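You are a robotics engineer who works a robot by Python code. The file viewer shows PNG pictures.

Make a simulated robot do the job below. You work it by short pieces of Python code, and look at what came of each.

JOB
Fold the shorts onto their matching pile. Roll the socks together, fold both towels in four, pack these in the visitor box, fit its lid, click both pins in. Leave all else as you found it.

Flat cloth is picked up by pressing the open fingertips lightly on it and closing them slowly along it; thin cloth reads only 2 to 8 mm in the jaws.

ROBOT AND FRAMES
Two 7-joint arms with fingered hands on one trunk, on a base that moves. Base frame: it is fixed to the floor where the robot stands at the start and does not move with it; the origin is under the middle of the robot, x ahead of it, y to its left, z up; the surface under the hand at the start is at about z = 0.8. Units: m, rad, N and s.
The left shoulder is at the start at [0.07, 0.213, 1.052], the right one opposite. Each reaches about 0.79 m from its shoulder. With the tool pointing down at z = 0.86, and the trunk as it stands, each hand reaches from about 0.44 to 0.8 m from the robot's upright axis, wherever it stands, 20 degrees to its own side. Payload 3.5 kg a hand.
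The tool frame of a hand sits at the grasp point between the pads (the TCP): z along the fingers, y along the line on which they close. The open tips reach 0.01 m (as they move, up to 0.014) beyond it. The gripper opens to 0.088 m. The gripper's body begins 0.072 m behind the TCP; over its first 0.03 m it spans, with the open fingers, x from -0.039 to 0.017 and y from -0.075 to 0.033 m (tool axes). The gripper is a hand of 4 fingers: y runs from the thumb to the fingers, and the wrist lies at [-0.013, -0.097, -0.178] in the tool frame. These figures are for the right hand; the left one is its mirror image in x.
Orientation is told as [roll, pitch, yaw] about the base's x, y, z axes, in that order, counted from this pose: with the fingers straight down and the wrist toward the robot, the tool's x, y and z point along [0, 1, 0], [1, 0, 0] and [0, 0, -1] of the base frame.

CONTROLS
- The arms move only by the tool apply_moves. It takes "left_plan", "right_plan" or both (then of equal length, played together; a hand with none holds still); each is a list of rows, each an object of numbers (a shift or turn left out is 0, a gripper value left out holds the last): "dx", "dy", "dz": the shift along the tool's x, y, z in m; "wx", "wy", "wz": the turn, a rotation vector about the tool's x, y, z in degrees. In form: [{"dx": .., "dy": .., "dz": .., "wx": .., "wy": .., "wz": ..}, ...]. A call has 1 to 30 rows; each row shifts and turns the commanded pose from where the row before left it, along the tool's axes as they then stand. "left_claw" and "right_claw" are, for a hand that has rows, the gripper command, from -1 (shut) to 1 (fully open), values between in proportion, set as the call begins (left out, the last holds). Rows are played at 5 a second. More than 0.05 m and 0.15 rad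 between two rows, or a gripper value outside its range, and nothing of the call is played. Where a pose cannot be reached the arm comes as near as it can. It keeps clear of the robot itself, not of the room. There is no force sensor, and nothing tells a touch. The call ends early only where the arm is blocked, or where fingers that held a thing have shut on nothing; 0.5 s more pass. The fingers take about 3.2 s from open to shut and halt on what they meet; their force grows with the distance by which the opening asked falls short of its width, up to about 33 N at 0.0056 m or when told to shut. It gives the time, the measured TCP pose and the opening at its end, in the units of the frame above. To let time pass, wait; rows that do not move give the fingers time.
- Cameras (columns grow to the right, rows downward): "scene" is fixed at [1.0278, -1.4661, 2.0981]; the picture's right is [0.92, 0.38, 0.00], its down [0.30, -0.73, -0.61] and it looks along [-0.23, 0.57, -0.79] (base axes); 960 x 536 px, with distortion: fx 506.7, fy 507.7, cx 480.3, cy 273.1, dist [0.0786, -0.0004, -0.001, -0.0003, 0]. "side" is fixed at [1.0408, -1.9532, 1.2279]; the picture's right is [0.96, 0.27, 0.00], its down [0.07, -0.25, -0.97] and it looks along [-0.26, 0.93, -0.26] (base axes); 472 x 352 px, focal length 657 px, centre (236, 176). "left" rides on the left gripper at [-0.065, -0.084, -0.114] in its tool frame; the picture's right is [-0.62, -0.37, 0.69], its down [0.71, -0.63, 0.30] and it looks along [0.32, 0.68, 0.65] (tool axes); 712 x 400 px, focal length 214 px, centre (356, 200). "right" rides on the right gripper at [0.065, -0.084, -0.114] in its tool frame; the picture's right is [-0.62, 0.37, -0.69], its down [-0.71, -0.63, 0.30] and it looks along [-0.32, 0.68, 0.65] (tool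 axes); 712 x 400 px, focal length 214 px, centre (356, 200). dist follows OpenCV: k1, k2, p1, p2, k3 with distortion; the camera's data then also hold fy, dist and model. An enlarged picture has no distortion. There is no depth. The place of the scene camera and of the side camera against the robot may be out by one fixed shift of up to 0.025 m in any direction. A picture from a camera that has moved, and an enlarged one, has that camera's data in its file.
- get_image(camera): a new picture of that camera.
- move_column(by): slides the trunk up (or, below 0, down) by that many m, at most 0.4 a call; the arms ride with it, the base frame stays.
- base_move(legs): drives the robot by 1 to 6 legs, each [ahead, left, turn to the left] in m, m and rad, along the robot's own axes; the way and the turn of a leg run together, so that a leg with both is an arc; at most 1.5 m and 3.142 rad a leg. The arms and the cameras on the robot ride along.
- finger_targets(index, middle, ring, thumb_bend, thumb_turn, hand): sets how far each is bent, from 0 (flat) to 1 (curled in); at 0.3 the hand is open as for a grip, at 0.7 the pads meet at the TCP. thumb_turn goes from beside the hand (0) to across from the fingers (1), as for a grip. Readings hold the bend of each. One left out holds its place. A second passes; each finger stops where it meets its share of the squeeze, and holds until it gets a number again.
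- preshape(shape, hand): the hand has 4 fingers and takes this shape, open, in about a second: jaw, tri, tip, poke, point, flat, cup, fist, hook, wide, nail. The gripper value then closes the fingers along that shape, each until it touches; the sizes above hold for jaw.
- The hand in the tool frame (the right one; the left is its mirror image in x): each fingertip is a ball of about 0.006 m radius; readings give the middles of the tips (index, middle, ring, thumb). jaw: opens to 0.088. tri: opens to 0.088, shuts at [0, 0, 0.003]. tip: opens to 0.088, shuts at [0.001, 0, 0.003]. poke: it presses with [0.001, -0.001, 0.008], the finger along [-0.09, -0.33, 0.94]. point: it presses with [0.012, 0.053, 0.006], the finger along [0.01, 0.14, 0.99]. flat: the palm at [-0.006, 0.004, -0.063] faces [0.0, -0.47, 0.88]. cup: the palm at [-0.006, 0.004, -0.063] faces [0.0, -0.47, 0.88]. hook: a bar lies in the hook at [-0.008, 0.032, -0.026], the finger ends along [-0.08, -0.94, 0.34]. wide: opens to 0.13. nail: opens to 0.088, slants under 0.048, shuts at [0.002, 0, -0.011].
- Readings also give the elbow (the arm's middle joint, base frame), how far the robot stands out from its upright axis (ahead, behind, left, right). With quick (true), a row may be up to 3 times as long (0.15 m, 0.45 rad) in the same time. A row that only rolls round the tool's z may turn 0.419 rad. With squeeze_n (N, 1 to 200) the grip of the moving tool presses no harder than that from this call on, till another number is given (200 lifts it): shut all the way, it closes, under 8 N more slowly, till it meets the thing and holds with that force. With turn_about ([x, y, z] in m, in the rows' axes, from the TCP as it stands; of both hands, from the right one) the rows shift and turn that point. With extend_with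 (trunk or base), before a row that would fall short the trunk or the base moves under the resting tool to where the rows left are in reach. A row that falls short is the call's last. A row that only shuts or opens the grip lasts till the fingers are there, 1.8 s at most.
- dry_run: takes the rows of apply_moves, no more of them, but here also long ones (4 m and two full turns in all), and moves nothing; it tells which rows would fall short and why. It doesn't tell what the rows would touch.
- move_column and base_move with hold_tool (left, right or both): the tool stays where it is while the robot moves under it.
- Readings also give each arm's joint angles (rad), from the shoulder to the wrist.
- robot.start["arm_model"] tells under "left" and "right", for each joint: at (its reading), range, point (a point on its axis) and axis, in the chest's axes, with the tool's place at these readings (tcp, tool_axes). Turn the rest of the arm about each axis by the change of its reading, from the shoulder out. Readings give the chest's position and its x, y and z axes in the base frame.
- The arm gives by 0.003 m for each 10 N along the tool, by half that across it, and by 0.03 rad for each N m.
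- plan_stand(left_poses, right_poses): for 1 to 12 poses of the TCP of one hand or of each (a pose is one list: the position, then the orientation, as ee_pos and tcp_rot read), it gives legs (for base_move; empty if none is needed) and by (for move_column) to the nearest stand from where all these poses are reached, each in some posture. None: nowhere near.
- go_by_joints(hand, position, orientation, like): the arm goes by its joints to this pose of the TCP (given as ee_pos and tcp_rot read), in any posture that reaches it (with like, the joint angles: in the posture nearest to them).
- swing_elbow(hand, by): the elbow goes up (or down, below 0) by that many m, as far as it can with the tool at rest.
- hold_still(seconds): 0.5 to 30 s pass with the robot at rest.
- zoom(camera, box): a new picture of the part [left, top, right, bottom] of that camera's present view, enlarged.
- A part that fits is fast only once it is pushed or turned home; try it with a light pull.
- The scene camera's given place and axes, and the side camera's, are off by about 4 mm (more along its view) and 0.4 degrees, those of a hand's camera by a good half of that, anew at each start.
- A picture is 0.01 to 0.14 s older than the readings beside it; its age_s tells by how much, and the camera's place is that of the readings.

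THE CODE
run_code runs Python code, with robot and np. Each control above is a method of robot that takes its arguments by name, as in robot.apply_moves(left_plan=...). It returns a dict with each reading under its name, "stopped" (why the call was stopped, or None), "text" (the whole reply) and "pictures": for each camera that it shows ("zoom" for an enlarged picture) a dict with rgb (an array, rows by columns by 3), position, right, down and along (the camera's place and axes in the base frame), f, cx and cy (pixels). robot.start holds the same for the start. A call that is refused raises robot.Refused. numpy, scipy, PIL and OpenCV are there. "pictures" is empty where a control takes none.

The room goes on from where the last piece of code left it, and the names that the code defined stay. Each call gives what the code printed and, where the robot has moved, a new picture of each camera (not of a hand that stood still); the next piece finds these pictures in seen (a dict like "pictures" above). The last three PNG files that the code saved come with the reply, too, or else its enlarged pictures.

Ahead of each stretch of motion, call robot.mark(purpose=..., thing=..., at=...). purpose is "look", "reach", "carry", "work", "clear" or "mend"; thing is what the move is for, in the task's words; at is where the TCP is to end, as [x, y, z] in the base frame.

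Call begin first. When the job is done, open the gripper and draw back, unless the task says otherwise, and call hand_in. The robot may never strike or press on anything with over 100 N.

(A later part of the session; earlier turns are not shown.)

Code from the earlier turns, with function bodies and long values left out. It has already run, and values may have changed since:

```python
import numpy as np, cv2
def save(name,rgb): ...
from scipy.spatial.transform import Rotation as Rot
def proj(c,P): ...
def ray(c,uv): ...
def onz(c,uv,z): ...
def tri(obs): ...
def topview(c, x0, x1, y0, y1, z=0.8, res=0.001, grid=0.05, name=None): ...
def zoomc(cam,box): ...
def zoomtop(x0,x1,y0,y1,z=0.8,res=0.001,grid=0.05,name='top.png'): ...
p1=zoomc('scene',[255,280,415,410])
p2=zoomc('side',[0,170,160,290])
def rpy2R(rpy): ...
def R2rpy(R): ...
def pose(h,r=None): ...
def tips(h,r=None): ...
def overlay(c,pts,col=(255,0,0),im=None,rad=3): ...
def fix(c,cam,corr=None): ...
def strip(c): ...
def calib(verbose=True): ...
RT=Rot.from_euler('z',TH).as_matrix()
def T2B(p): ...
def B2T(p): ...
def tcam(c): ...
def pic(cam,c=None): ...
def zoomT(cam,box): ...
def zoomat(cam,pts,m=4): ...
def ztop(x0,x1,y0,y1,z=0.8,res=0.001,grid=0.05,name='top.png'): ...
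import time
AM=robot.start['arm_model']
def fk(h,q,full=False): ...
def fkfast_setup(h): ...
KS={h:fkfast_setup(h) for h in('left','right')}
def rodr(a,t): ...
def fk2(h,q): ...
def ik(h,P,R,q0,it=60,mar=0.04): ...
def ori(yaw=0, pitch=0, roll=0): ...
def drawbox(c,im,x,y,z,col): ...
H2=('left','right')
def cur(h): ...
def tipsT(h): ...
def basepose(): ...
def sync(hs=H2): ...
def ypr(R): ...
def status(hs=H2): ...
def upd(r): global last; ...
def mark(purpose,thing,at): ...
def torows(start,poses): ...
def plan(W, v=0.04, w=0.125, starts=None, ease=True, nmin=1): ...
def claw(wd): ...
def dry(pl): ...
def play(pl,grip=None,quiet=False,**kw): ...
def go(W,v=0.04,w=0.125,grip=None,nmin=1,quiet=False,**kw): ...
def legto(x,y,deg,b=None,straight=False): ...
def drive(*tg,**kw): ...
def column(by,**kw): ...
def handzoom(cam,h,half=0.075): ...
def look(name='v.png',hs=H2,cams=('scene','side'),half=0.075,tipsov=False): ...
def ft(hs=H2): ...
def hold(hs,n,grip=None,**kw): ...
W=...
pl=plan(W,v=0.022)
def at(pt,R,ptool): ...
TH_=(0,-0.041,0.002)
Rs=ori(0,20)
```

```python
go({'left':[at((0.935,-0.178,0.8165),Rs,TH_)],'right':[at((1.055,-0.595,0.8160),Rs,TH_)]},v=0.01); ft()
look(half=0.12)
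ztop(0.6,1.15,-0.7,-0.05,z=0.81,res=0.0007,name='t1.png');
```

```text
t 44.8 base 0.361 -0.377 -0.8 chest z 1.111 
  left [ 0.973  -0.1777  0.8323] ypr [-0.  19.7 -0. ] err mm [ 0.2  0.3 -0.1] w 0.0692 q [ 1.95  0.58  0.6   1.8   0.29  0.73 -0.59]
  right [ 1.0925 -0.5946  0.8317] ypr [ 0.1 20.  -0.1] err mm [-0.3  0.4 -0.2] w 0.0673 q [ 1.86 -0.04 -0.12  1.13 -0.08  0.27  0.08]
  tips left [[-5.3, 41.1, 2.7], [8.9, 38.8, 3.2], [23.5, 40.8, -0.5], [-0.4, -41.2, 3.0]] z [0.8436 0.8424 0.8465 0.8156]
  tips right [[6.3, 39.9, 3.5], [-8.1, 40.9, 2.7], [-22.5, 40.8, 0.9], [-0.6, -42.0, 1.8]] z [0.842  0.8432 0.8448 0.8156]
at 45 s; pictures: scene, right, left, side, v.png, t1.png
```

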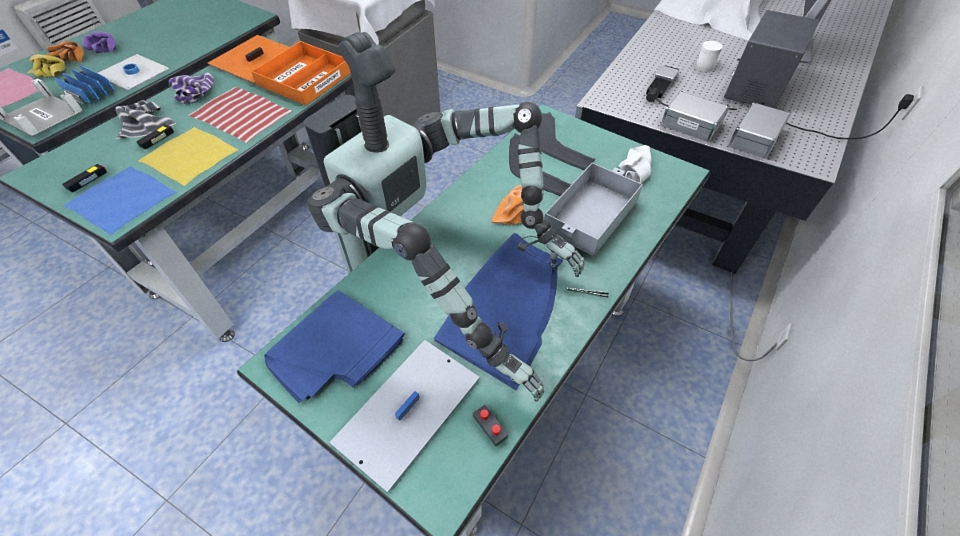

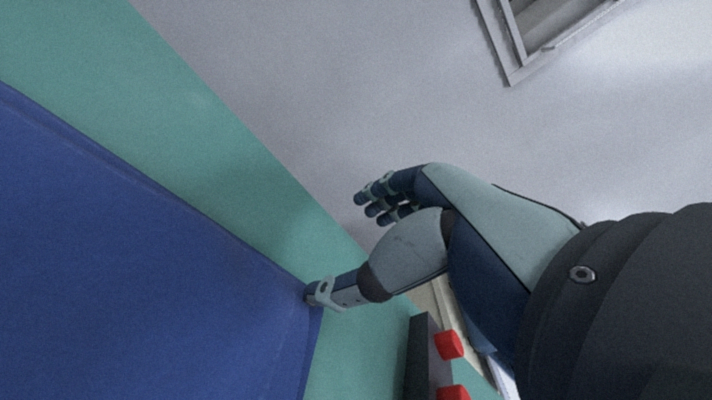

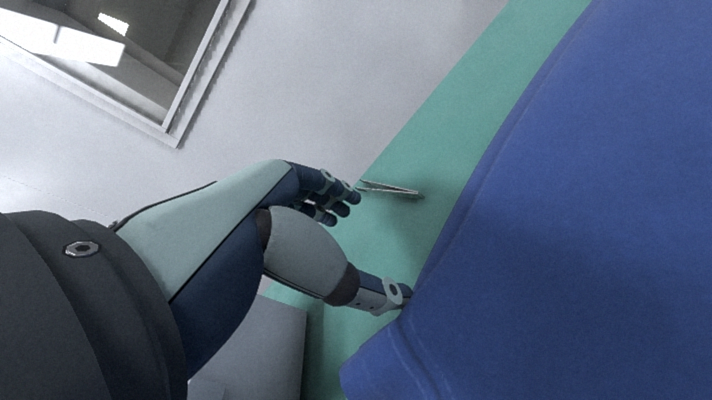

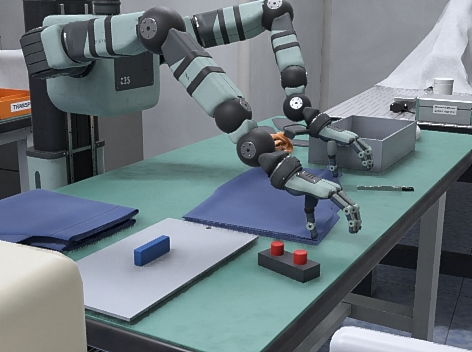

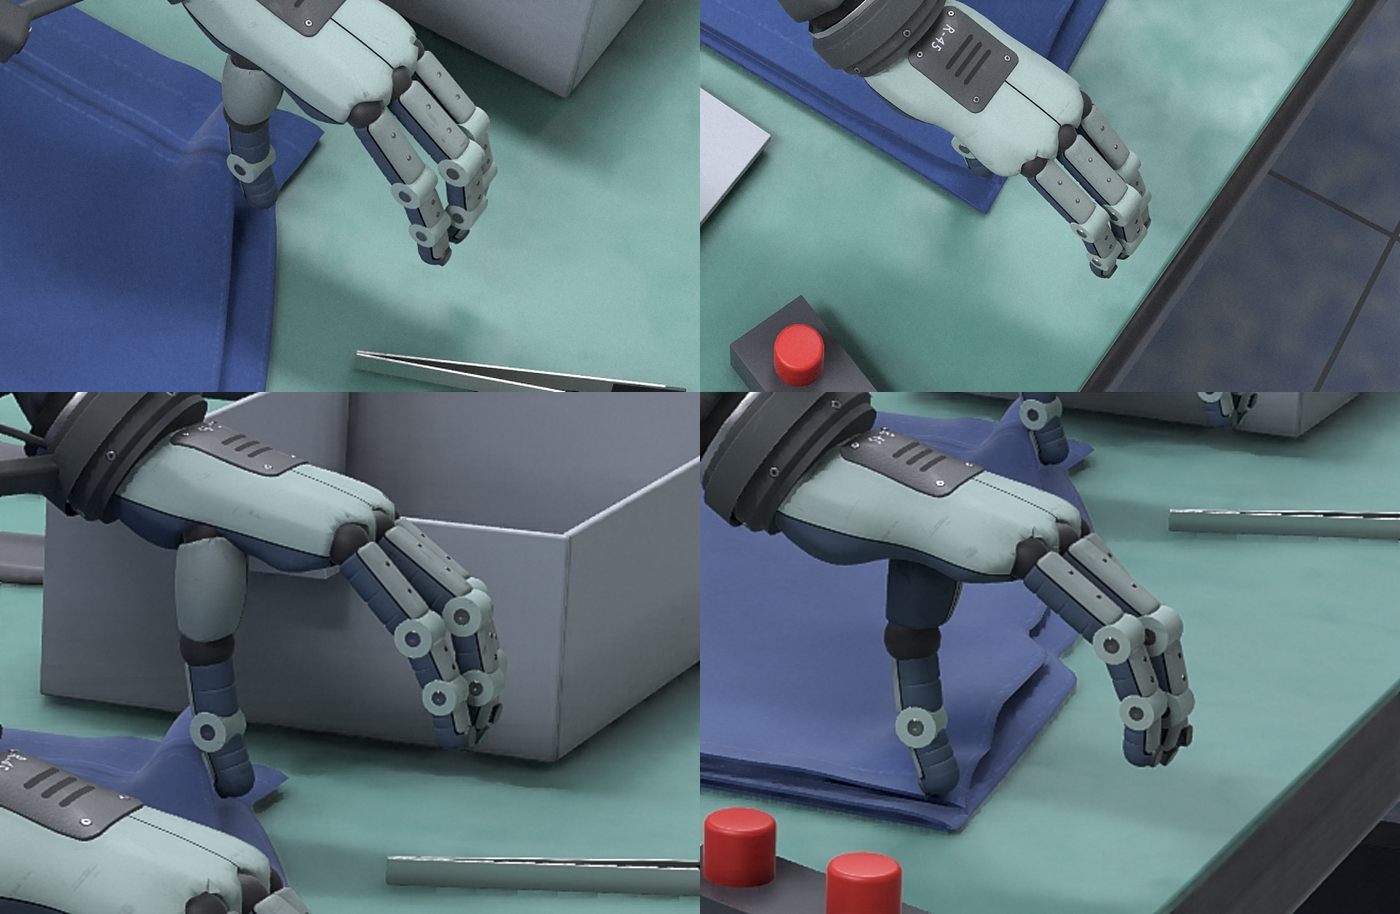

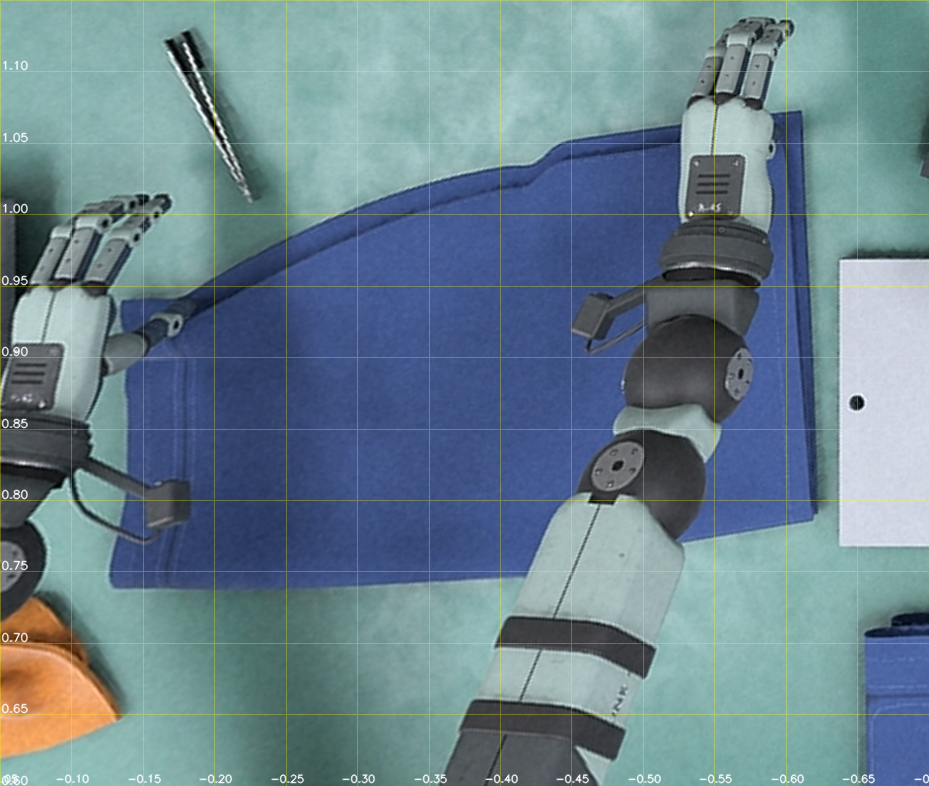

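```python
rng=np.random.default_rng(0)
def tochest(P,R,b,cz):
    Rb=Rot.from_euler('z',b[2],degrees=True).as_matrix()
    return Rb.T@(np.array(P)-[b[0],b[1],cz]),Rb.T@R
SEEDS={'left':[np.array(AM['left']['at']),np.array([2.06,0.61,0.57,1.93,0.53,0.44,-0.44]),np.array([1.9,-0.2,0.1,1.5,0,0.3,1.0]),np.array([2.0,1.2,1.2,1.5,0.8,0.5,-1.8])]}
SEEDS['right']=[s*np.array([1,1,-1,1,-1,1,1]) for s in SEEDS['left']]
def margin(h,q):
    rg=KS[h][5]; return np.minimum(q-rg[:,0],rg[:,1]-q).min()
def reach(h,P,R,b,cz,mar=0.06):
    p,r=tochest(P,R,b,cz)
    for s in SEEDS[h]:
        q,e=ik(h,p,r,s,50,mar)
        if e<1e-3: return q
    return None
def P6(P,R): return [float(v) for v in list(T2B(P))+list(R2rpy(RT@R))]
def stand(L=None,Rr=None):
    kw={}
    if L: kw['left_poses']=[P6(*p) for p in L]
    if Rr: kw['right_poses']=[P6(*p) for p in Rr]
    r=robot.plan_stand(**kw); print(r['text'][:400]); return r
PL=(0.775,-0.395,0.812);PR=(0.995,-0.395,0.812)
for b in [(0.36,-0.377,0),(0.38,-0.45,0),(0.38,-0.45,15),(0.38,-0.47,30),(0.38,-0.3,-15)]:
  for cz in(1.11,1.2,1.27):
    print(b,cz,'L',[y for y in(-120,-90,-60,0,30,45,60,75,90) if reach('left',PL,ori(y),b,cz) is not None],'R',[y for y in(-90,-60,-45,0,45,60,75,90) if reach('right',PR,ori(y),b,cz) is not None])
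stand([(PL,ori(90))],[(PR,ori(90))]);stand([(PL,ori(-90))],[(PR,ori(90))]);
```

```text
(0.36, -0.377, 0) 1.11 L [-120, -90, -60, 0, 30] R [-60, -45, 0, 45, 60, 75]
(0.36, -0.377, 0) 1.2 L [-120, -90, -60, 0] R [-45, 0, 45, 60]
(0.36, -0.377, 0) 1.27 L [-120, -90, -60, 0, 30] R [0, 45]
(0.38, -0.45, 0) 1.11 L [-120, -90, -60, 0, 30, 45, 60, 75] R [0, 45, 60, 75]
(0.38, -0.45, 0) 1.2 L [-120, -90, -60, 0, 30, 45, 60] R [0, 45, 60]
(0.38, -0.45, 0) 1.27 L [-120, -90, -60, 0, 30, 45, 60] R [0]
(0.38, -0.45, 15) 1.11 L [-120, -90, -60, 0, 30] R [-45, 0, 45, 60, 75, 90]
(0.38, -0.45, 15) 1.2 L [-120, -90, -60, 0] R [0, 45, 60, 75, 90]
(0.38, -0.45, 15) 1.27 L [-120, -90, -60, 0, 30] R [-45, 0, 45, 60, 75]
(0.38, -0.47, 30) 1.11 L [-120, -90, -60, 0] R [-90, -60, -45, 0, 45, 60, 75, 90]
(0.38, -0.47, 30) 1.2 L [-90, -60, 0] R [-90, -60, -45, 0, 45, 60, 75, 90]
(0.38, -0.47, 30) 1.27 L [-90, -60, 0, 30, 45, 60] R [-60, -45, 0, 45, 60, 75, 90]
(0.38, -0.3, -15) 1.11 L [-120, -90, -60, 0] R [-45, 0, 45, 60]
(0.38, -0.3, -15) 1.2 L [-120, -90, -60, 0] R [0, 45]
(0.38, -0.3, -15) 1.27 L [-120, -90, -60, 0] R [0]
legs: None
by: None
legs: [[0.0, -0.075, 0.0], [0.0, 0.0, 0.524]]
by: -0.1
at 45 s; pictures: scene, side
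```

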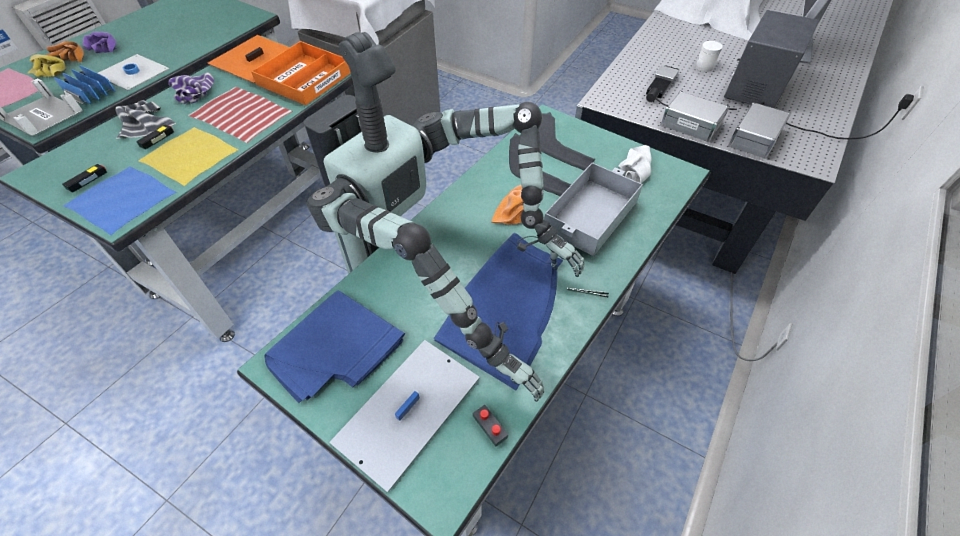

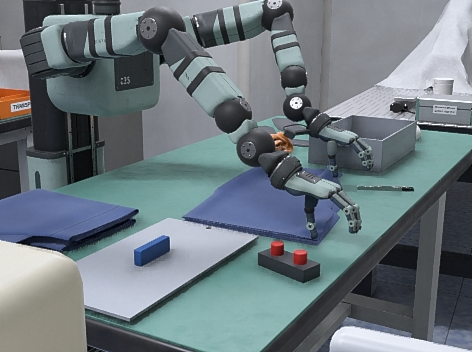

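```python
t0=time.time()
for b in [(0.05,-0.8,0),(0.1,-0.65,-20),(0.15,-0.55,-35),(0.15,-0.5,-45),(0.2,-0.45,-45),(0.22,-0.42,-60)]:
  for cz in(1.15,1.3):
    s=''
    for x,z in((0.72,1.1),(0.58,0.97),(0.45,0.85)):
        s+=' | L'+str([y for y in(-120,-135,-150,-165,-180) if reach('left',(x,-0.695,z),ori(y),b,cz) is not None])+' R'+str([y for y in(-30,0) if reach('right',(x,-0.915,z),ori(y),b,cz) is not None])
    print(b,cz,s)
print(time.time()-t0)
```

```text
(0.05, -0.8, 0) 1.15  | L[] R[-30, 0] | L[-120, -135, -150, -165, -180] R[-30, 0] | L[-120, -135, -150, -165, -180] R[-30, 0]
(0.05, -0.8, 0) 1.3  | L[] R[-30, 0] | L[-120, -135, -150, -165, -180] R[-30, 0] | L[-120, -135, -150, -165, -180] R[-30, 0]
(0.1, -0.65, -20) 1.15  | L[-120] R[-30, 0] | L[-120, -135, -150, -165, -180] R[-30, 0] | L[-120, -135, -150, -165, -180] R[-30, 0]
(0.1, -0.65, -20) 1.3  | L[-120, -135] R[-30, 0] | L[-120, -135, -150, -165, -180] R[-30, 0] | L[-120, -135, -150, -165, -180] R[-30, 0]
(0.15, -0.55, -35) 1.15  | L[-120, -135, -150, -165] R[0] | L[-120, -135, -150, -165, -180] R[-30, 0] | L[-120, -135, -150, -165, -180] R[-30, 0]
(0.15, -0.55, -35) 1.3  | L[-120, -135, -150, -165, -180] R[-30, 0] | L[-120, -135, -150, -165, -180] R[-30, 0] | L[-120, -135, -150, -165, -180] R[-30, 0]
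(0.15, -0.5, -45) 1.15  | L[-120, -135, -150, -165] R[] | L[-120, -135, -150, -165, -180] R[-30, 0] | L[-120, -135, -150, -165, -180] R[-30, 0]
(0.15, -0.5, -45) 1.3  | L[-120, -135, -150, -165, -180] R[] | L[-120, -135, -150, -165, -180] R[-30, 0] | L[-120, -135, -150, -165, -180] R[-30, 0]
(0.2, -0.45, -45) 1.15  | L[-120, -135, -150, -165, -180] R[] | L[-120, -135, -150, -165, -180] R[-30, 0] | L[-120, -135, -150, -165, -180] R[-30, 0]
(0.2, -0.45, -45) 1.3  | L[-120, -135, -150, -165, -180] R[-30] | L[-120, -135, -150, -165, -180] R[-30, 0] | L[-120, -135, -150, -165, -180] R[-30, 0]
(0.22, -0.42, -60) 1.15  | L[-120, -135, -150, -165, -180] R[] | L[-120, -135, -150, -165, -180] R[-30, 0] | L[-120, -135, -150, -165, -180] R[-30, 0]
(0.22, -0.42, -60) 1.3  | L[-120, -135, -150, -165, -180] R[] | L[-120, -135, -150, -165, -180] R[-30, 0] | L[-120, -135, -150, -165, -180] R[-30, 0]
1.7139599323272705
at 45 s; pictures: none, as the robot has not moved
```

```python
def ride(P,R,b_to,b_from=None,dz=0):
    if b_from is None: b=basepose(); b_from=(b[0],b[1],np.degrees(b[2]))
    p,r=tochest(P,R,b_to,0); Rb=Rot.from_euler('z',b_from[2],degrees=True).as_matrix()
    return Rb@p+[b_from[0],b_from[1],-dz],Rb@r
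B1=(0.375,-0.45,18)
mark('reach','shorts',[0.992,-0.391,0.812])
Lp=ride((0.767,-0.397,0.875),ori(-86,2),B1); Rp=ride((0.992,-0.391,0.875),ori(88,2),B1)
print(Lp[0],Rp[0])
W={'left':[((0.965,-0.19,0.875),ori(-10,16)),((0.83,-0.34,0.89),ori(-65,6)),Lp],'right':[((1.085,-0.592,0.872),ori(7,17)),((1.02,-0.555,0.885),ori(45,8)),Rp]}
pl=plan(W,v=0.04); dry(pl)
if play(pl,grip={'left':0.062,'right':0.062}): drive(B1)
ztop(0.6,1.15,-0.7,-0.05,z=0.806,res=0.0007,name='t1.png');
```

```text
[ 0.74885066 -0.45313945  0.875     ] [ 0.9637624  -0.52002699  0.875     ]
DRY every row is in reach
left fingertips at the last pose, as now bent (base frame): [[0.589, -0.658, 0.874], [0.602, -0.664, 0.874], [0.613, -0.672, 0.877], [0.632, -0.589, 0.871]]
right fingertips at the last pose, as now bent (base frame): [[0.822, -0.707, 0.874], [0.835, -0.714, 0.874], [0.846, -0.723, 0.877], [0.781, -0.776, 0.872]]
t 49.4 base 0.361 -0.377 -0.8 chest z 1.111 
  left [ 0.749  -0.4537  0.8753] ypr [-1.046e+02  2.100e+00 -1.000e-01] err mm [ 0.2 -0.6  0.3] w 0.0615 q [ 2.11  0.13  0.77  1.84  0.02 -0.38 -1.48]
  right [ 0.9636 -0.5205  0.8747] ypr [69.3  2.2 -0. ] err mm [-0.2 -0.4 -0.3] w 0.0615 q [ 1.95  0.02 -0.32  1.04 -1.07 -0.38 -0.63]
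t 51.2 base 0.374 -0.450 17.9 chest z 1.111 
  left [ 0.7683 -0.3975  0.8749] ypr [-85.8   2.1  -0.1] err mm [0. 0. 0.] w 0.0615 q [ 2.11  0.13  0.76  1.83  0.02 -0.38 -1.49]
  right [ 0.9923 -0.392   0.8751] ypr [88.   2.2  0. ] err mm [0. 0. 0.] w 0.0615 q [ 1.95  0.02 -0.32  1.04 -1.07 -0.38 -0.63]
at 51 s; pictures: scene, right, left, side, t1.png
```

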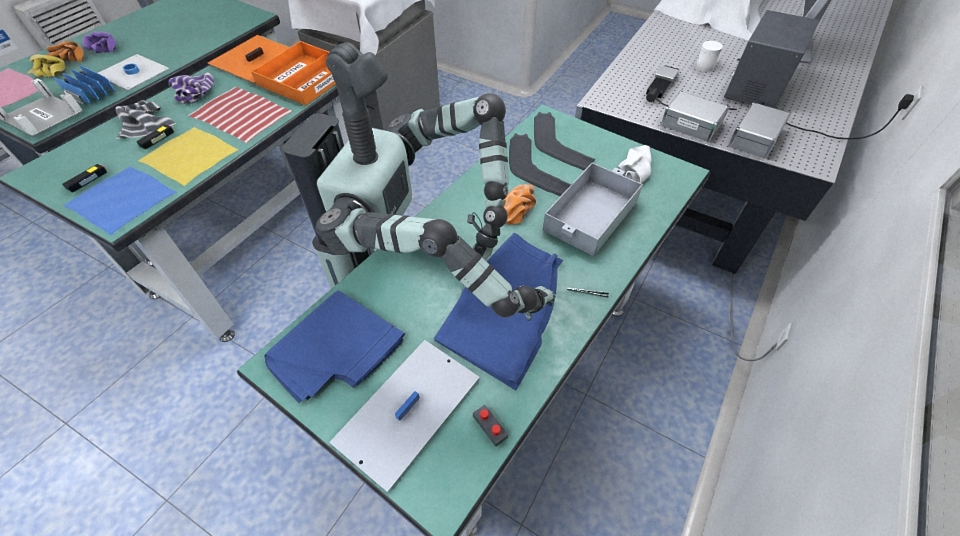

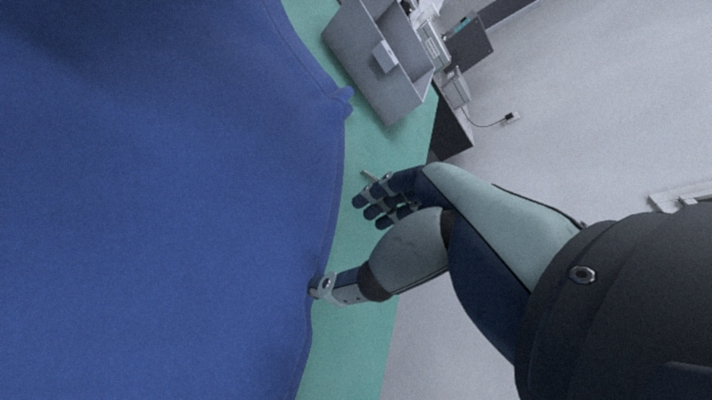

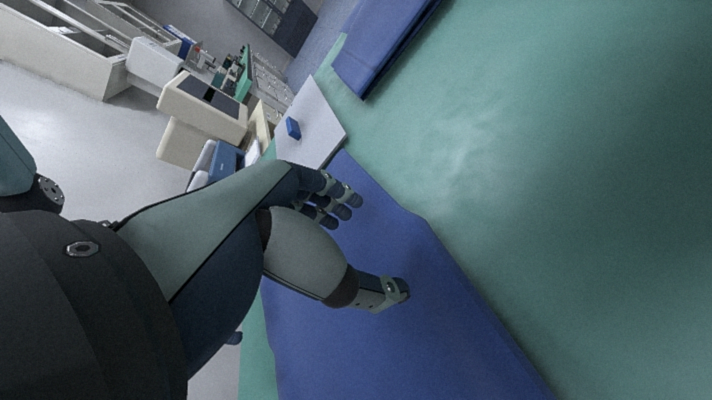

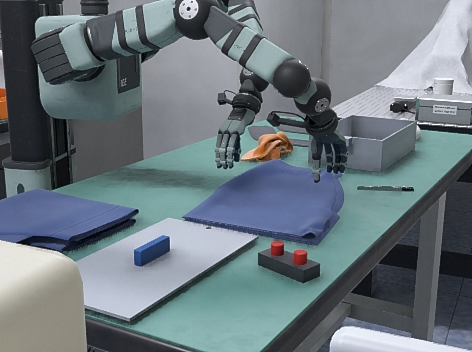

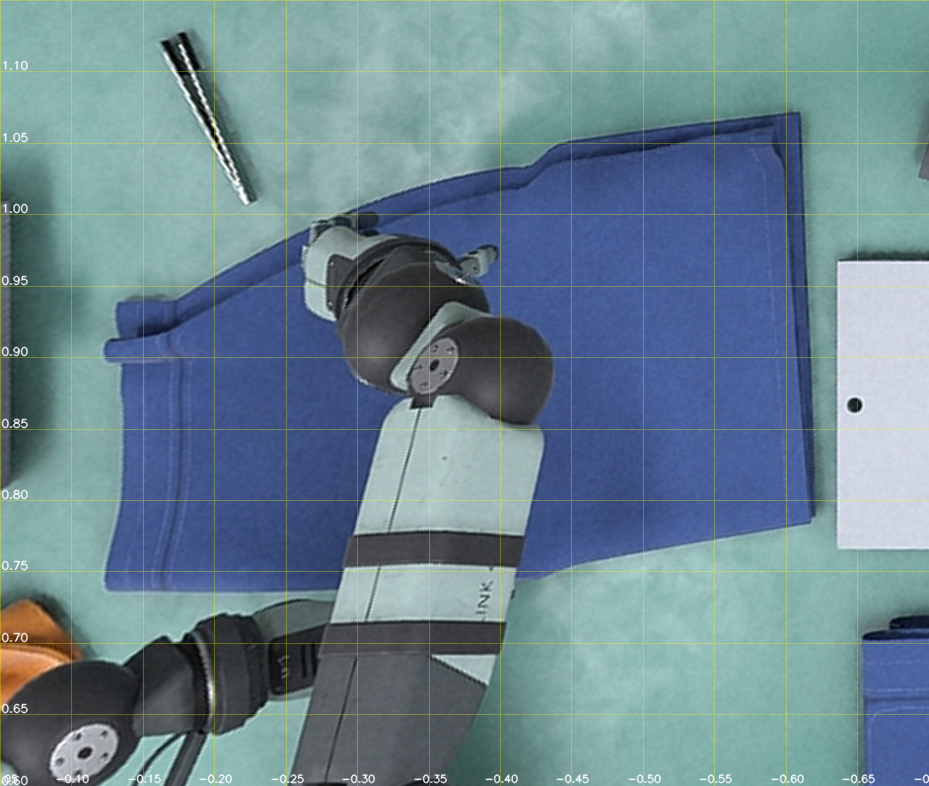

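```python
go({'left':[((0.768,-0.397,0.825),None),((0.768,-0.397,0.8125),None)],'right':[((0.992,-0.391,0.825),None),((0.992,-0.391,0.8125),None)]},v=[0.025,0.007]); ft()
go({'left':[((0.768,-0.397,0.809),None)],'right':[((0.992,-0.391,0.809),None)]},v=0.004); ft()
look()
```

```text
t 52.8 base 0.374 -0.450 17.9 chest z 1.111 
  left [ 0.7682 -0.3969  0.8139] ypr [-85.8   1.9   0.1] err mm [0.2 0.1 1.4] w 0.0615 q [ 1.96  0.08  0.69  1.77 -0.02 -0.3  -1.57]
  right [ 0.9925 -0.3906  0.8149] ypr [88.   2.  -0.1] err mm [0.5 0.4 2.4] w 0.0619 q [ 1.8   0.03 -0.3   0.96 -1.01 -0.34 -0.68]
  tips left [[-4.6, 36.9, 4.0], [9.2, 37.3, 3.0], [22.8, 35.5, 0.3], [0.1, -37.6, 1.9]] z [0.8111 0.8122 0.8148 0.8108]
  tips right [[4.8, 37.0, 3.1], [-8.6, 36.5, 2.7], [-22.3, 36.9, 0.0], [0.1, -38.1, 2.7]] z [0.8131 0.8135 0.8162 0.8109]
t 53.5 base 0.374 -0.450 17.9 chest z 1.111 
  left [ 0.7681 -0.3974  0.8133] ypr [-85.8   1.8   0.2] err mm [ 0.1 -0.4  4.3] w 0.0657 q [ 1.96  0.07  0.69  1.76 -0.02 -0.3  -1.57]
  right [ 0.992 -0.39   0.814] ypr [88.1  1.9 -0.3] err mm [0. 1. 5.] w 0.0620 q [ 1.8   0.03 -0.3   0.95 -1.01 -0.34 -0.68]
  tips left [[-4.6, 36.9, 4.0], [9.2, 37.3, 3.0], [22.8, 35.5, 0.3], [1.5, -37.7, 3.0]] z [0.8105 0.8115 0.8142 0.8091]
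  tips right [[4.8, 37.0, 3.1], [-8.6, 36.5, 2.7], [-22.3, 36.9, 0.0], [-0.6, -37.6, 0.9]] z [0.8121 0.8125 0.8153 0.8119]
at 53 s; pictures: scene, right, left, side, v.png
```

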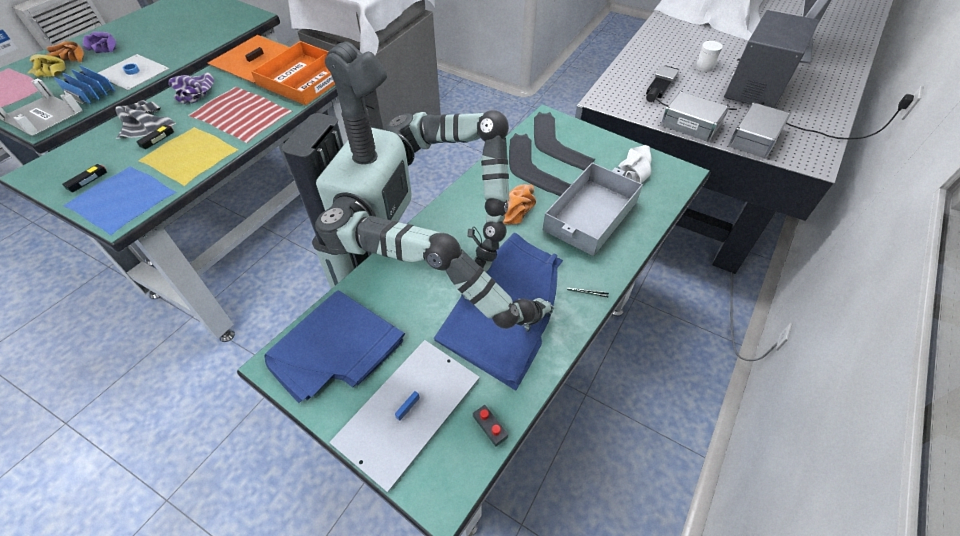

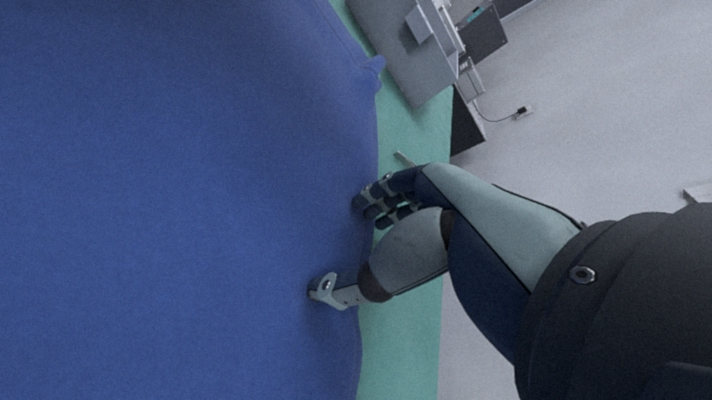

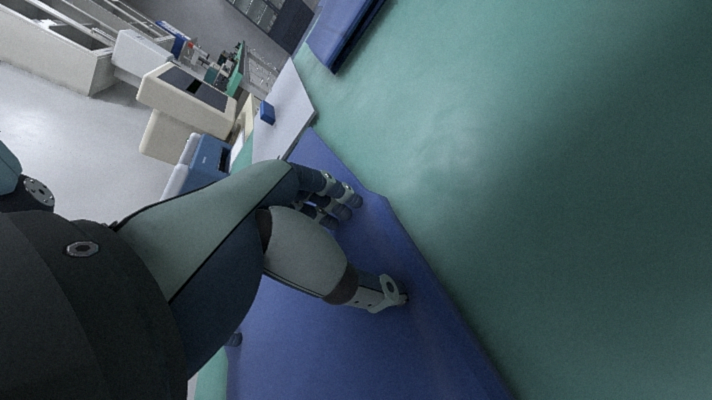

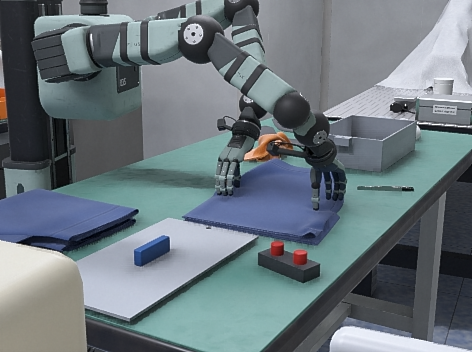

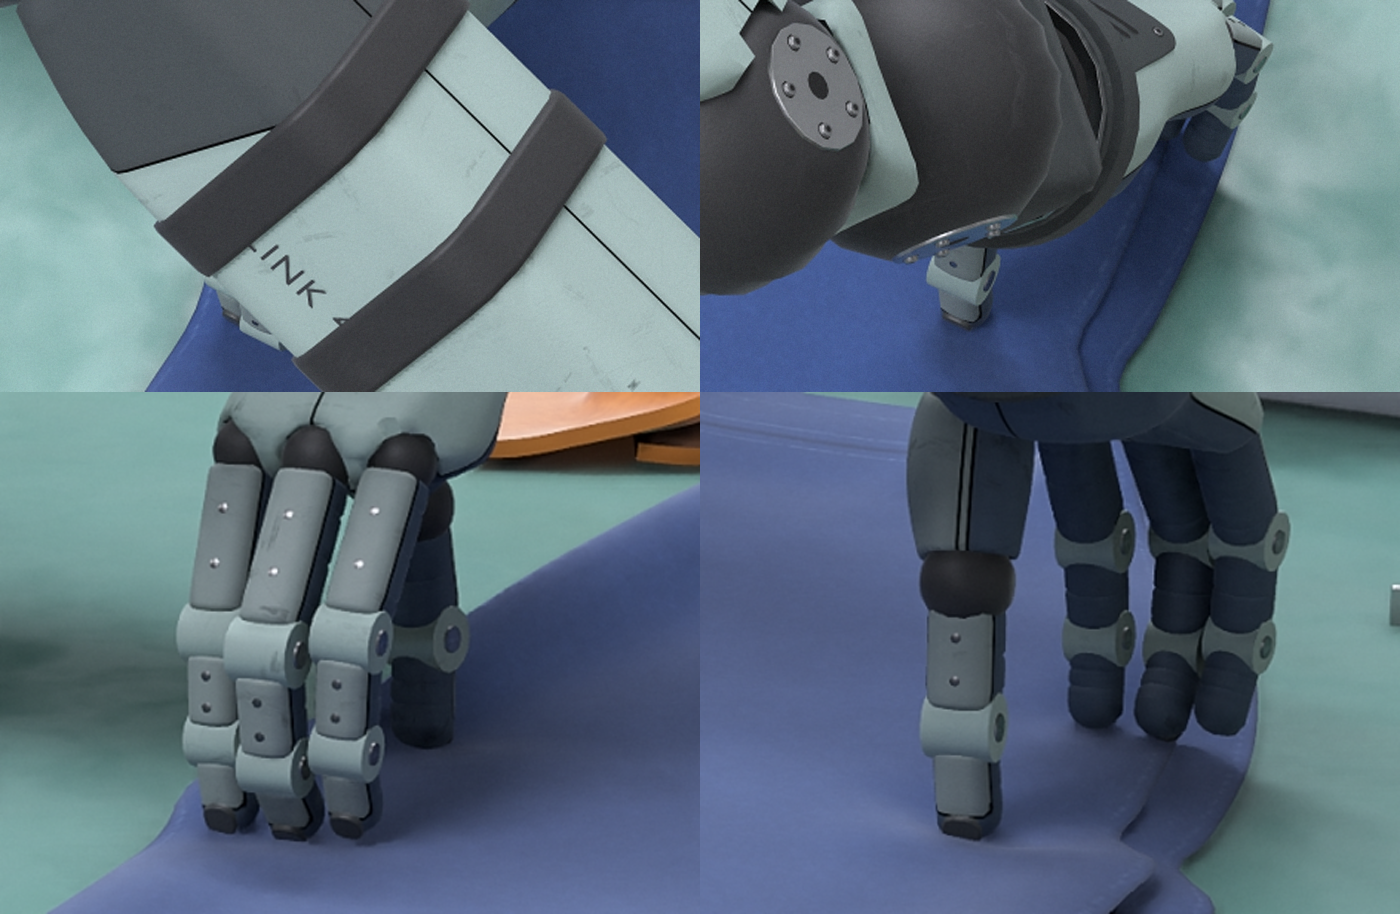

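```python
go({'left':[((0.768,-0.397,0.8095),ori(-86,0.5))],'right':[((0.992,-0.391,0.8095),ori(88,0.2))]},v=0.004); ft()
hold(H2,8,grip={'left':0,'right':0}); ft()
look('v0.png')
mark('carry','shorts',[0.45,-0.92,0.85])
go({'left':[((0.768,-0.397,0.88),None)],'right':[((0.992,-0.391,0.88),None)]},v=0.015); ft()
look(half=0.14)
```

```text
t 54.2 base 0.374 -0.450 17.9 chest z 1.111 
  left [ 0.7684 -0.3977  0.8122] ypr [-85.9   0.7   0.2] err mm [ 0.4 -0.7  2.7] w 0.0323 q [ 1.97  0.06  0.69  1.76 -0.01 -0.3  -1.56]
  right [ 0.9918 -0.3903  0.8133] ypr [88.1  0.3 -0.2] err mm [-0.2  0.7  3.8] w 0.0615 q [ 1.8   0.02 -0.3   0.96 -1.   -0.35 -0.66]
  tips left [[-5.0, 20.4, 3.5], [8.9, 23.2, 3.7], [22.5, 23.9, 0.0], [-0.4, -14.1, 1.2]] z [0.8089 0.8088 0.8126 0.8108]
  tips right [[4.8, 37.0, 3.1], [-8.5, 38.3, 2.6], [-22.3, 36.9, 0.0], [-0.6, -37.6, 0.9]] z [0.8104 0.811  0.8136 0.8122]
t 58.9 base 0.374 -0.450 17.9 chest z 1.111 
  left [ 0.7692 -0.3981  0.8137] ypr [-85.8   0.9   0.4] err mm [ 1.2 -1.1  4.2] w 0.0090 q [ 1.97  0.06  0.7   1.76 -0.01 -0.3  -1.56]
  right [ 0.9919 -0.391   0.8147] ypr [88.1  0.5 -0.3] err mm [-0.1  0.   5.2] w 0.0000 q [ 1.8   0.02 -0.3   0.96 -1.   -0.35 -0.67]
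  tips left [[-5.5, 12.6, 3.8], [7.9, 10.4, 3.2], [23.7, 6.9, 1.4], [-2.4, -4.1, -0.8]] z [0.8101 0.8107 0.8126 0.8144]
  tips right [[6.3, 1.9, 3.1], [-9.6, 0.7, 3.9], [-23.1, 0.3, 0.2], [0.0, -15.3, 1.9]] z [0.8116 0.8109 0.8146 0.8127]
t 60.7 base 0.374 -0.450 17.9 chest z 1.111 
  left [ 0.7682 -0.3968  0.8797] ypr [-86.    0.6   0.1] err mm [ 0.2  0.2 -0.3] w 0.0071 q [ 2.14  0.11  0.75  1.84  0.02 -0.39 -1.46]
  right [ 0.9917 -0.3911  0.8799] ypr [88.   0.1 -0.2] err mm [-0.3 -0.1 -0.1] w 0.0000 q [ 1.97  0.   -0.32  1.06 -1.05 -0.41 -0.62]
  tips left [[-5.5, 13.1, 3.7], [7.1, 8.5, 3.0], [23.6, 6.0, 1.6], [-1.6, -3.9, -0.6]] z [0.8761 0.8768 0.8782 0.8803]
  tips right [[6.3, 1.9, 3.1], [-10.4, 1.5, 3.6], [-23.1, 0.3, 0.2], [-0.3, -13.9, 2.6]] z [0.8768 0.8763 0.8798 0.8773]
at 61 s; pictures: scene, right, left, side, v0.png, v.png
```

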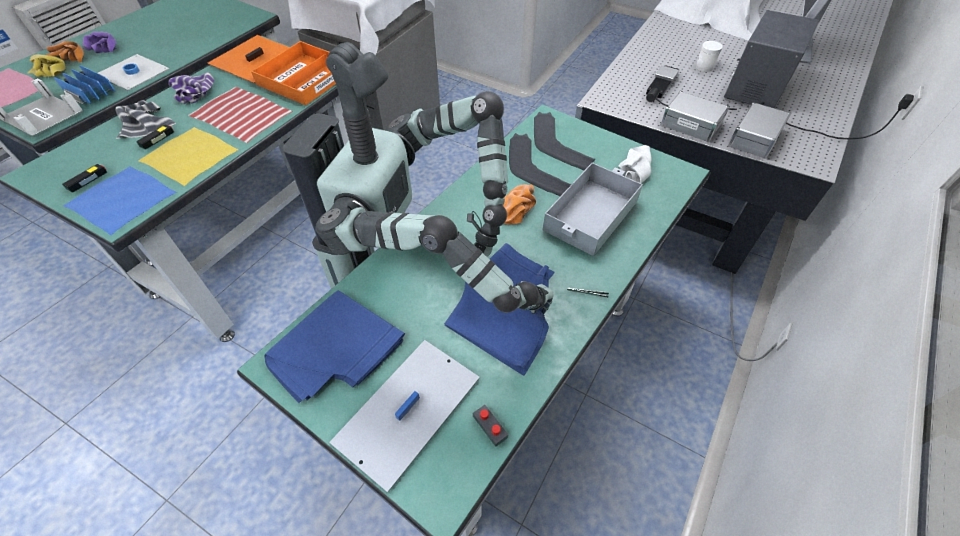

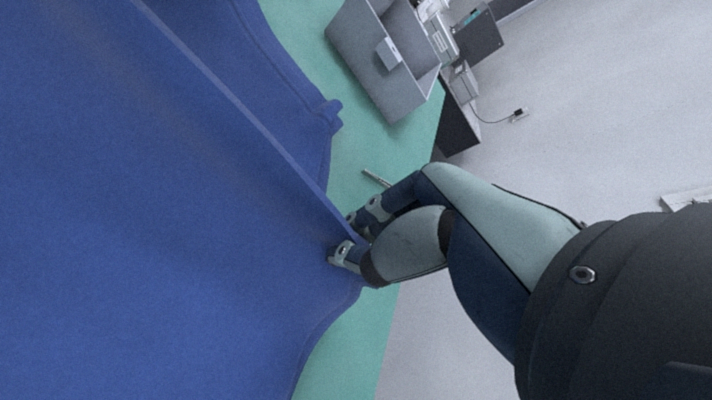

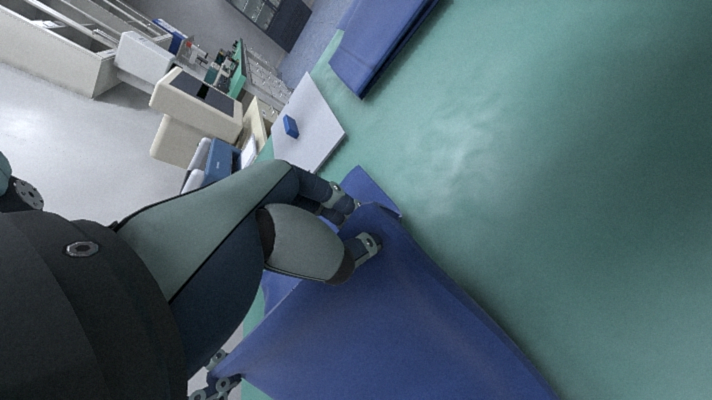

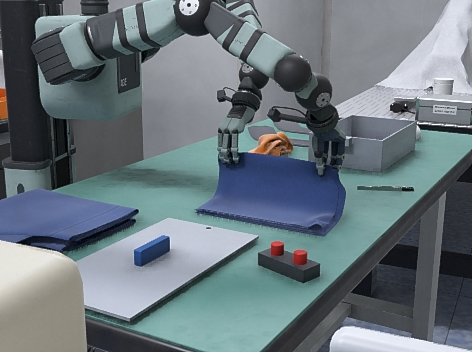

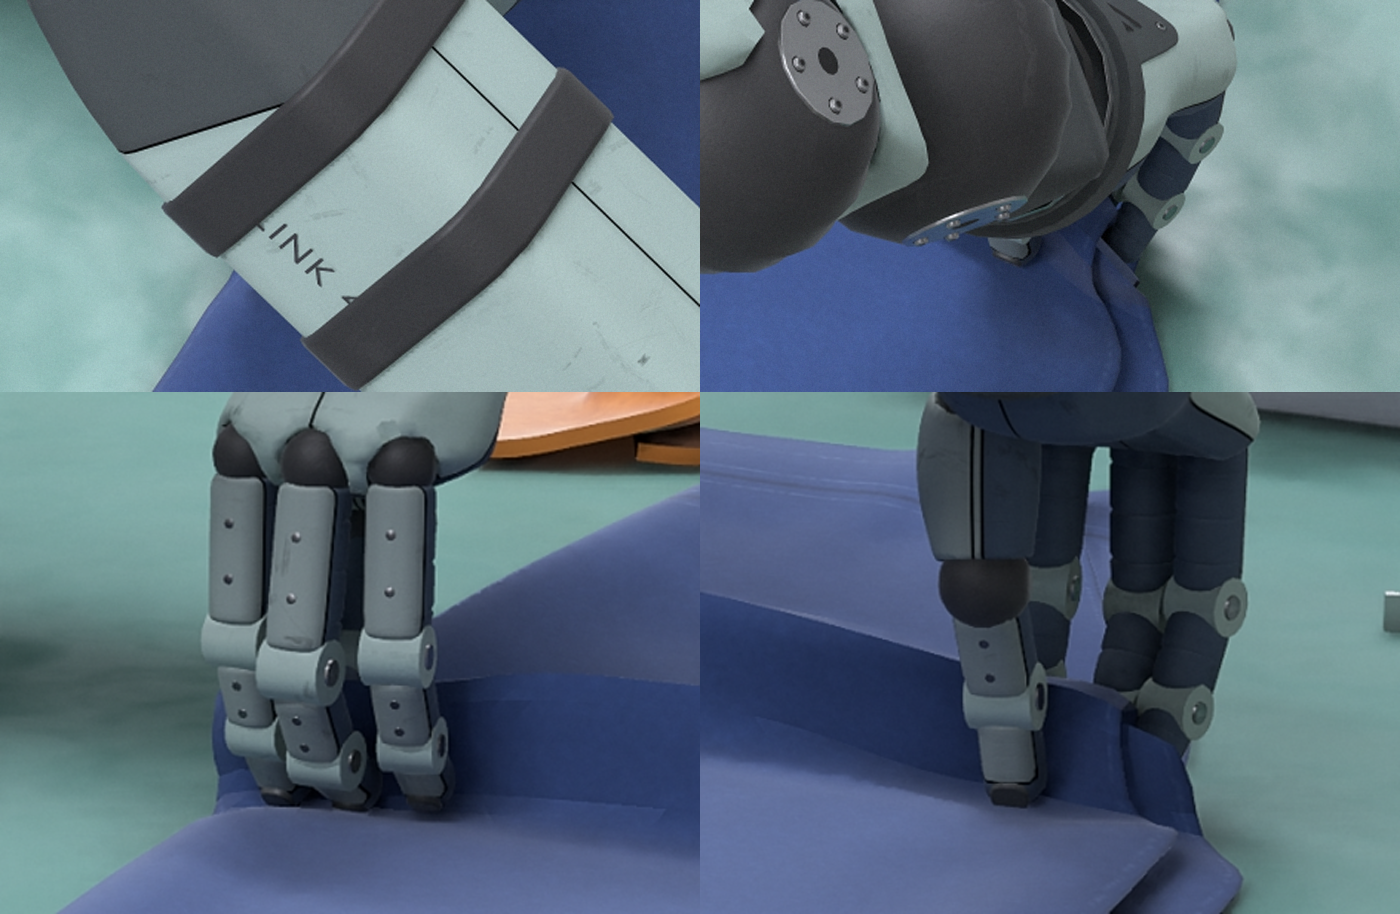

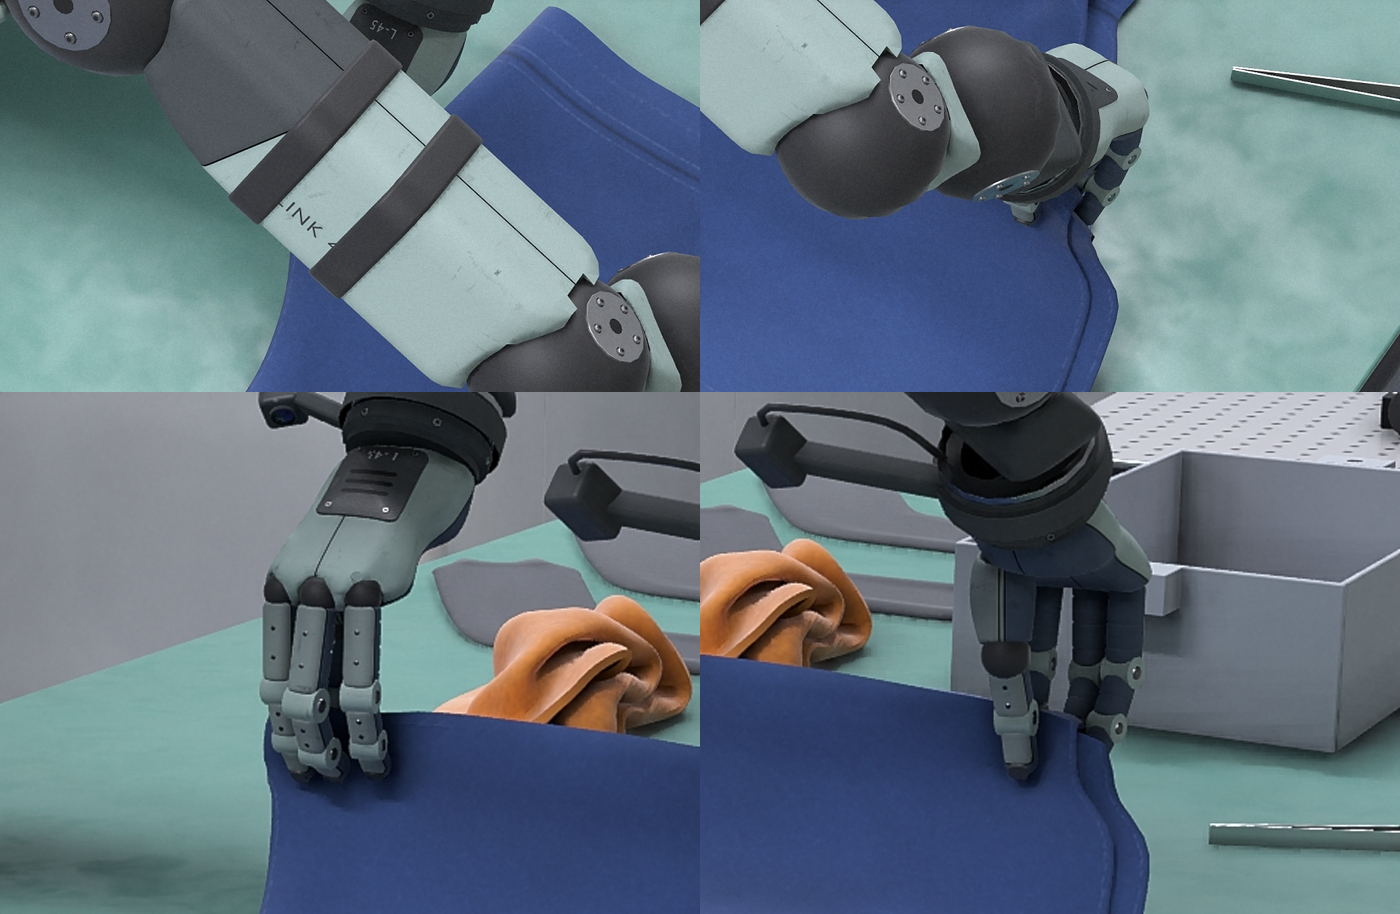

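```python
print(tri([(tcam(fix(p1,'scene')),(765,222)),(tcam(fix(p2,'side')),(406,119))]))
print(tri([(tcam(fix(p1,'scene')),(572,421)),(tcam(fix(p2,'side')),(201,207))]))
print(tri([(tcam(fix(p1,'scene')),(489,42)),(tcam(fix(p2,'side')),(112,55))]))
drape=[(0.735,1.085,0),(0.64,0.99,8),(0.55,0.915,20),(0.475,0.852,30)]
for b in [(0.15,-0.55,-35),(0.15,-0.6,-30),(0.17,-0.58,-35),(0.12,-0.6,-30),(0.12,-0.65,-25)]:
  for cz in(1.2,1.27):
    s=''
    for x,z,p in drape:
        ql=reach('left',(x,-0.686,z),ori(-170,-p),b,cz); qr=reach('right',(x,-0.91,z),ori(-2,p),b,cz)
        s+=' | '+('--' if ql is None else '%.2f'%margin('left',ql))+' '+('--' if qr is None else '%.2f'%margin('right',qr))
    print(b,cz,s)
column(0.165); status()
```

```text
(array([ 0.71273207, -0.66074945,  0.82292101]), [np.float64(0.0006315171140420848), np.float64(0.0006315171140420248)])
(array([ 0.71109039, -0.8513086 ,  0.82175983]), [np.float64(0.0016169826885650519), np.float64(0.0016169826885646492)])
(array([ 0.44665246, -0.66786456,  0.82954858]), [np.float64(0.00036441273901102874), np.float64(0.0003644127390111315)])
(0.15, -0.55, -35) 1.2  | 0.18 0.10 | 0.52 0.06 | 0.61 0.20 | 0.43 0.23
(0.15, -0.55, -35) 1.27  | 0.32 0.07 | 0.50 0.06 | 0.60 0.29 | 0.37 0.26
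(0.15, -0.6, -30) 1.2  | 0.18 0.06 | 0.44 0.06 | 0.55 0.15 | 0.37 0.09
(0.15, -0.6, -30) 1.27  | 0.31 0.06 | 0.42 0.06 | 0.54 0.31 | 0.41 0.12
(0.17, -0.58, -35) 1.2  | 0.33 0.06 | 0.47 0.06 | 0.46 0.17 | 0.33 0.15
(0.17, -0.58, -35) 1.27  | 0.46 0.06 | 0.45 0.06 | 0.56 0.30 | 0.42 0.17
(0.12, -0.6, -30) 1.2  | -- 0.07 | 0.43 0.06 | 0.52 0.08 | 0.43 0.17
(0.12, -0.6, -30) 1.27  | -- 0.06 | 0.41 0.06 | 0.49 0.21 | 0.44 0.22
(0.12, -0.65, -25) 1.2  | -- 0.06 | 0.35 0.06 | 0.44 0.06 | 0.36 0.08
(0.12, -0.65, -25) 1.27  | -- 0.06 | 0.34 0.06 | 0.40 0.26 | 0.48 0.14
t 63.3 base 0.374 -0.450 17.9 chest z 1.277 
  left [ 0.7689 -0.3972  1.0434] ypr [-85.8   0.6   0. ] err mm [0. 0. 0.] w 0.0071 q [ 2.13  0.12  0.77  1.84  0.04 -0.38 -1.47]
  right [ 0.9924 -0.3914  1.0433] ypr [88.   0.1  0. ] err mm [0. 0. 0.] w 0.0000 q [ 1.97  0.   -0.33  1.05 -1.05 -0.4  -0.62]
at 63 s; pictures: scene, right, left, side
```

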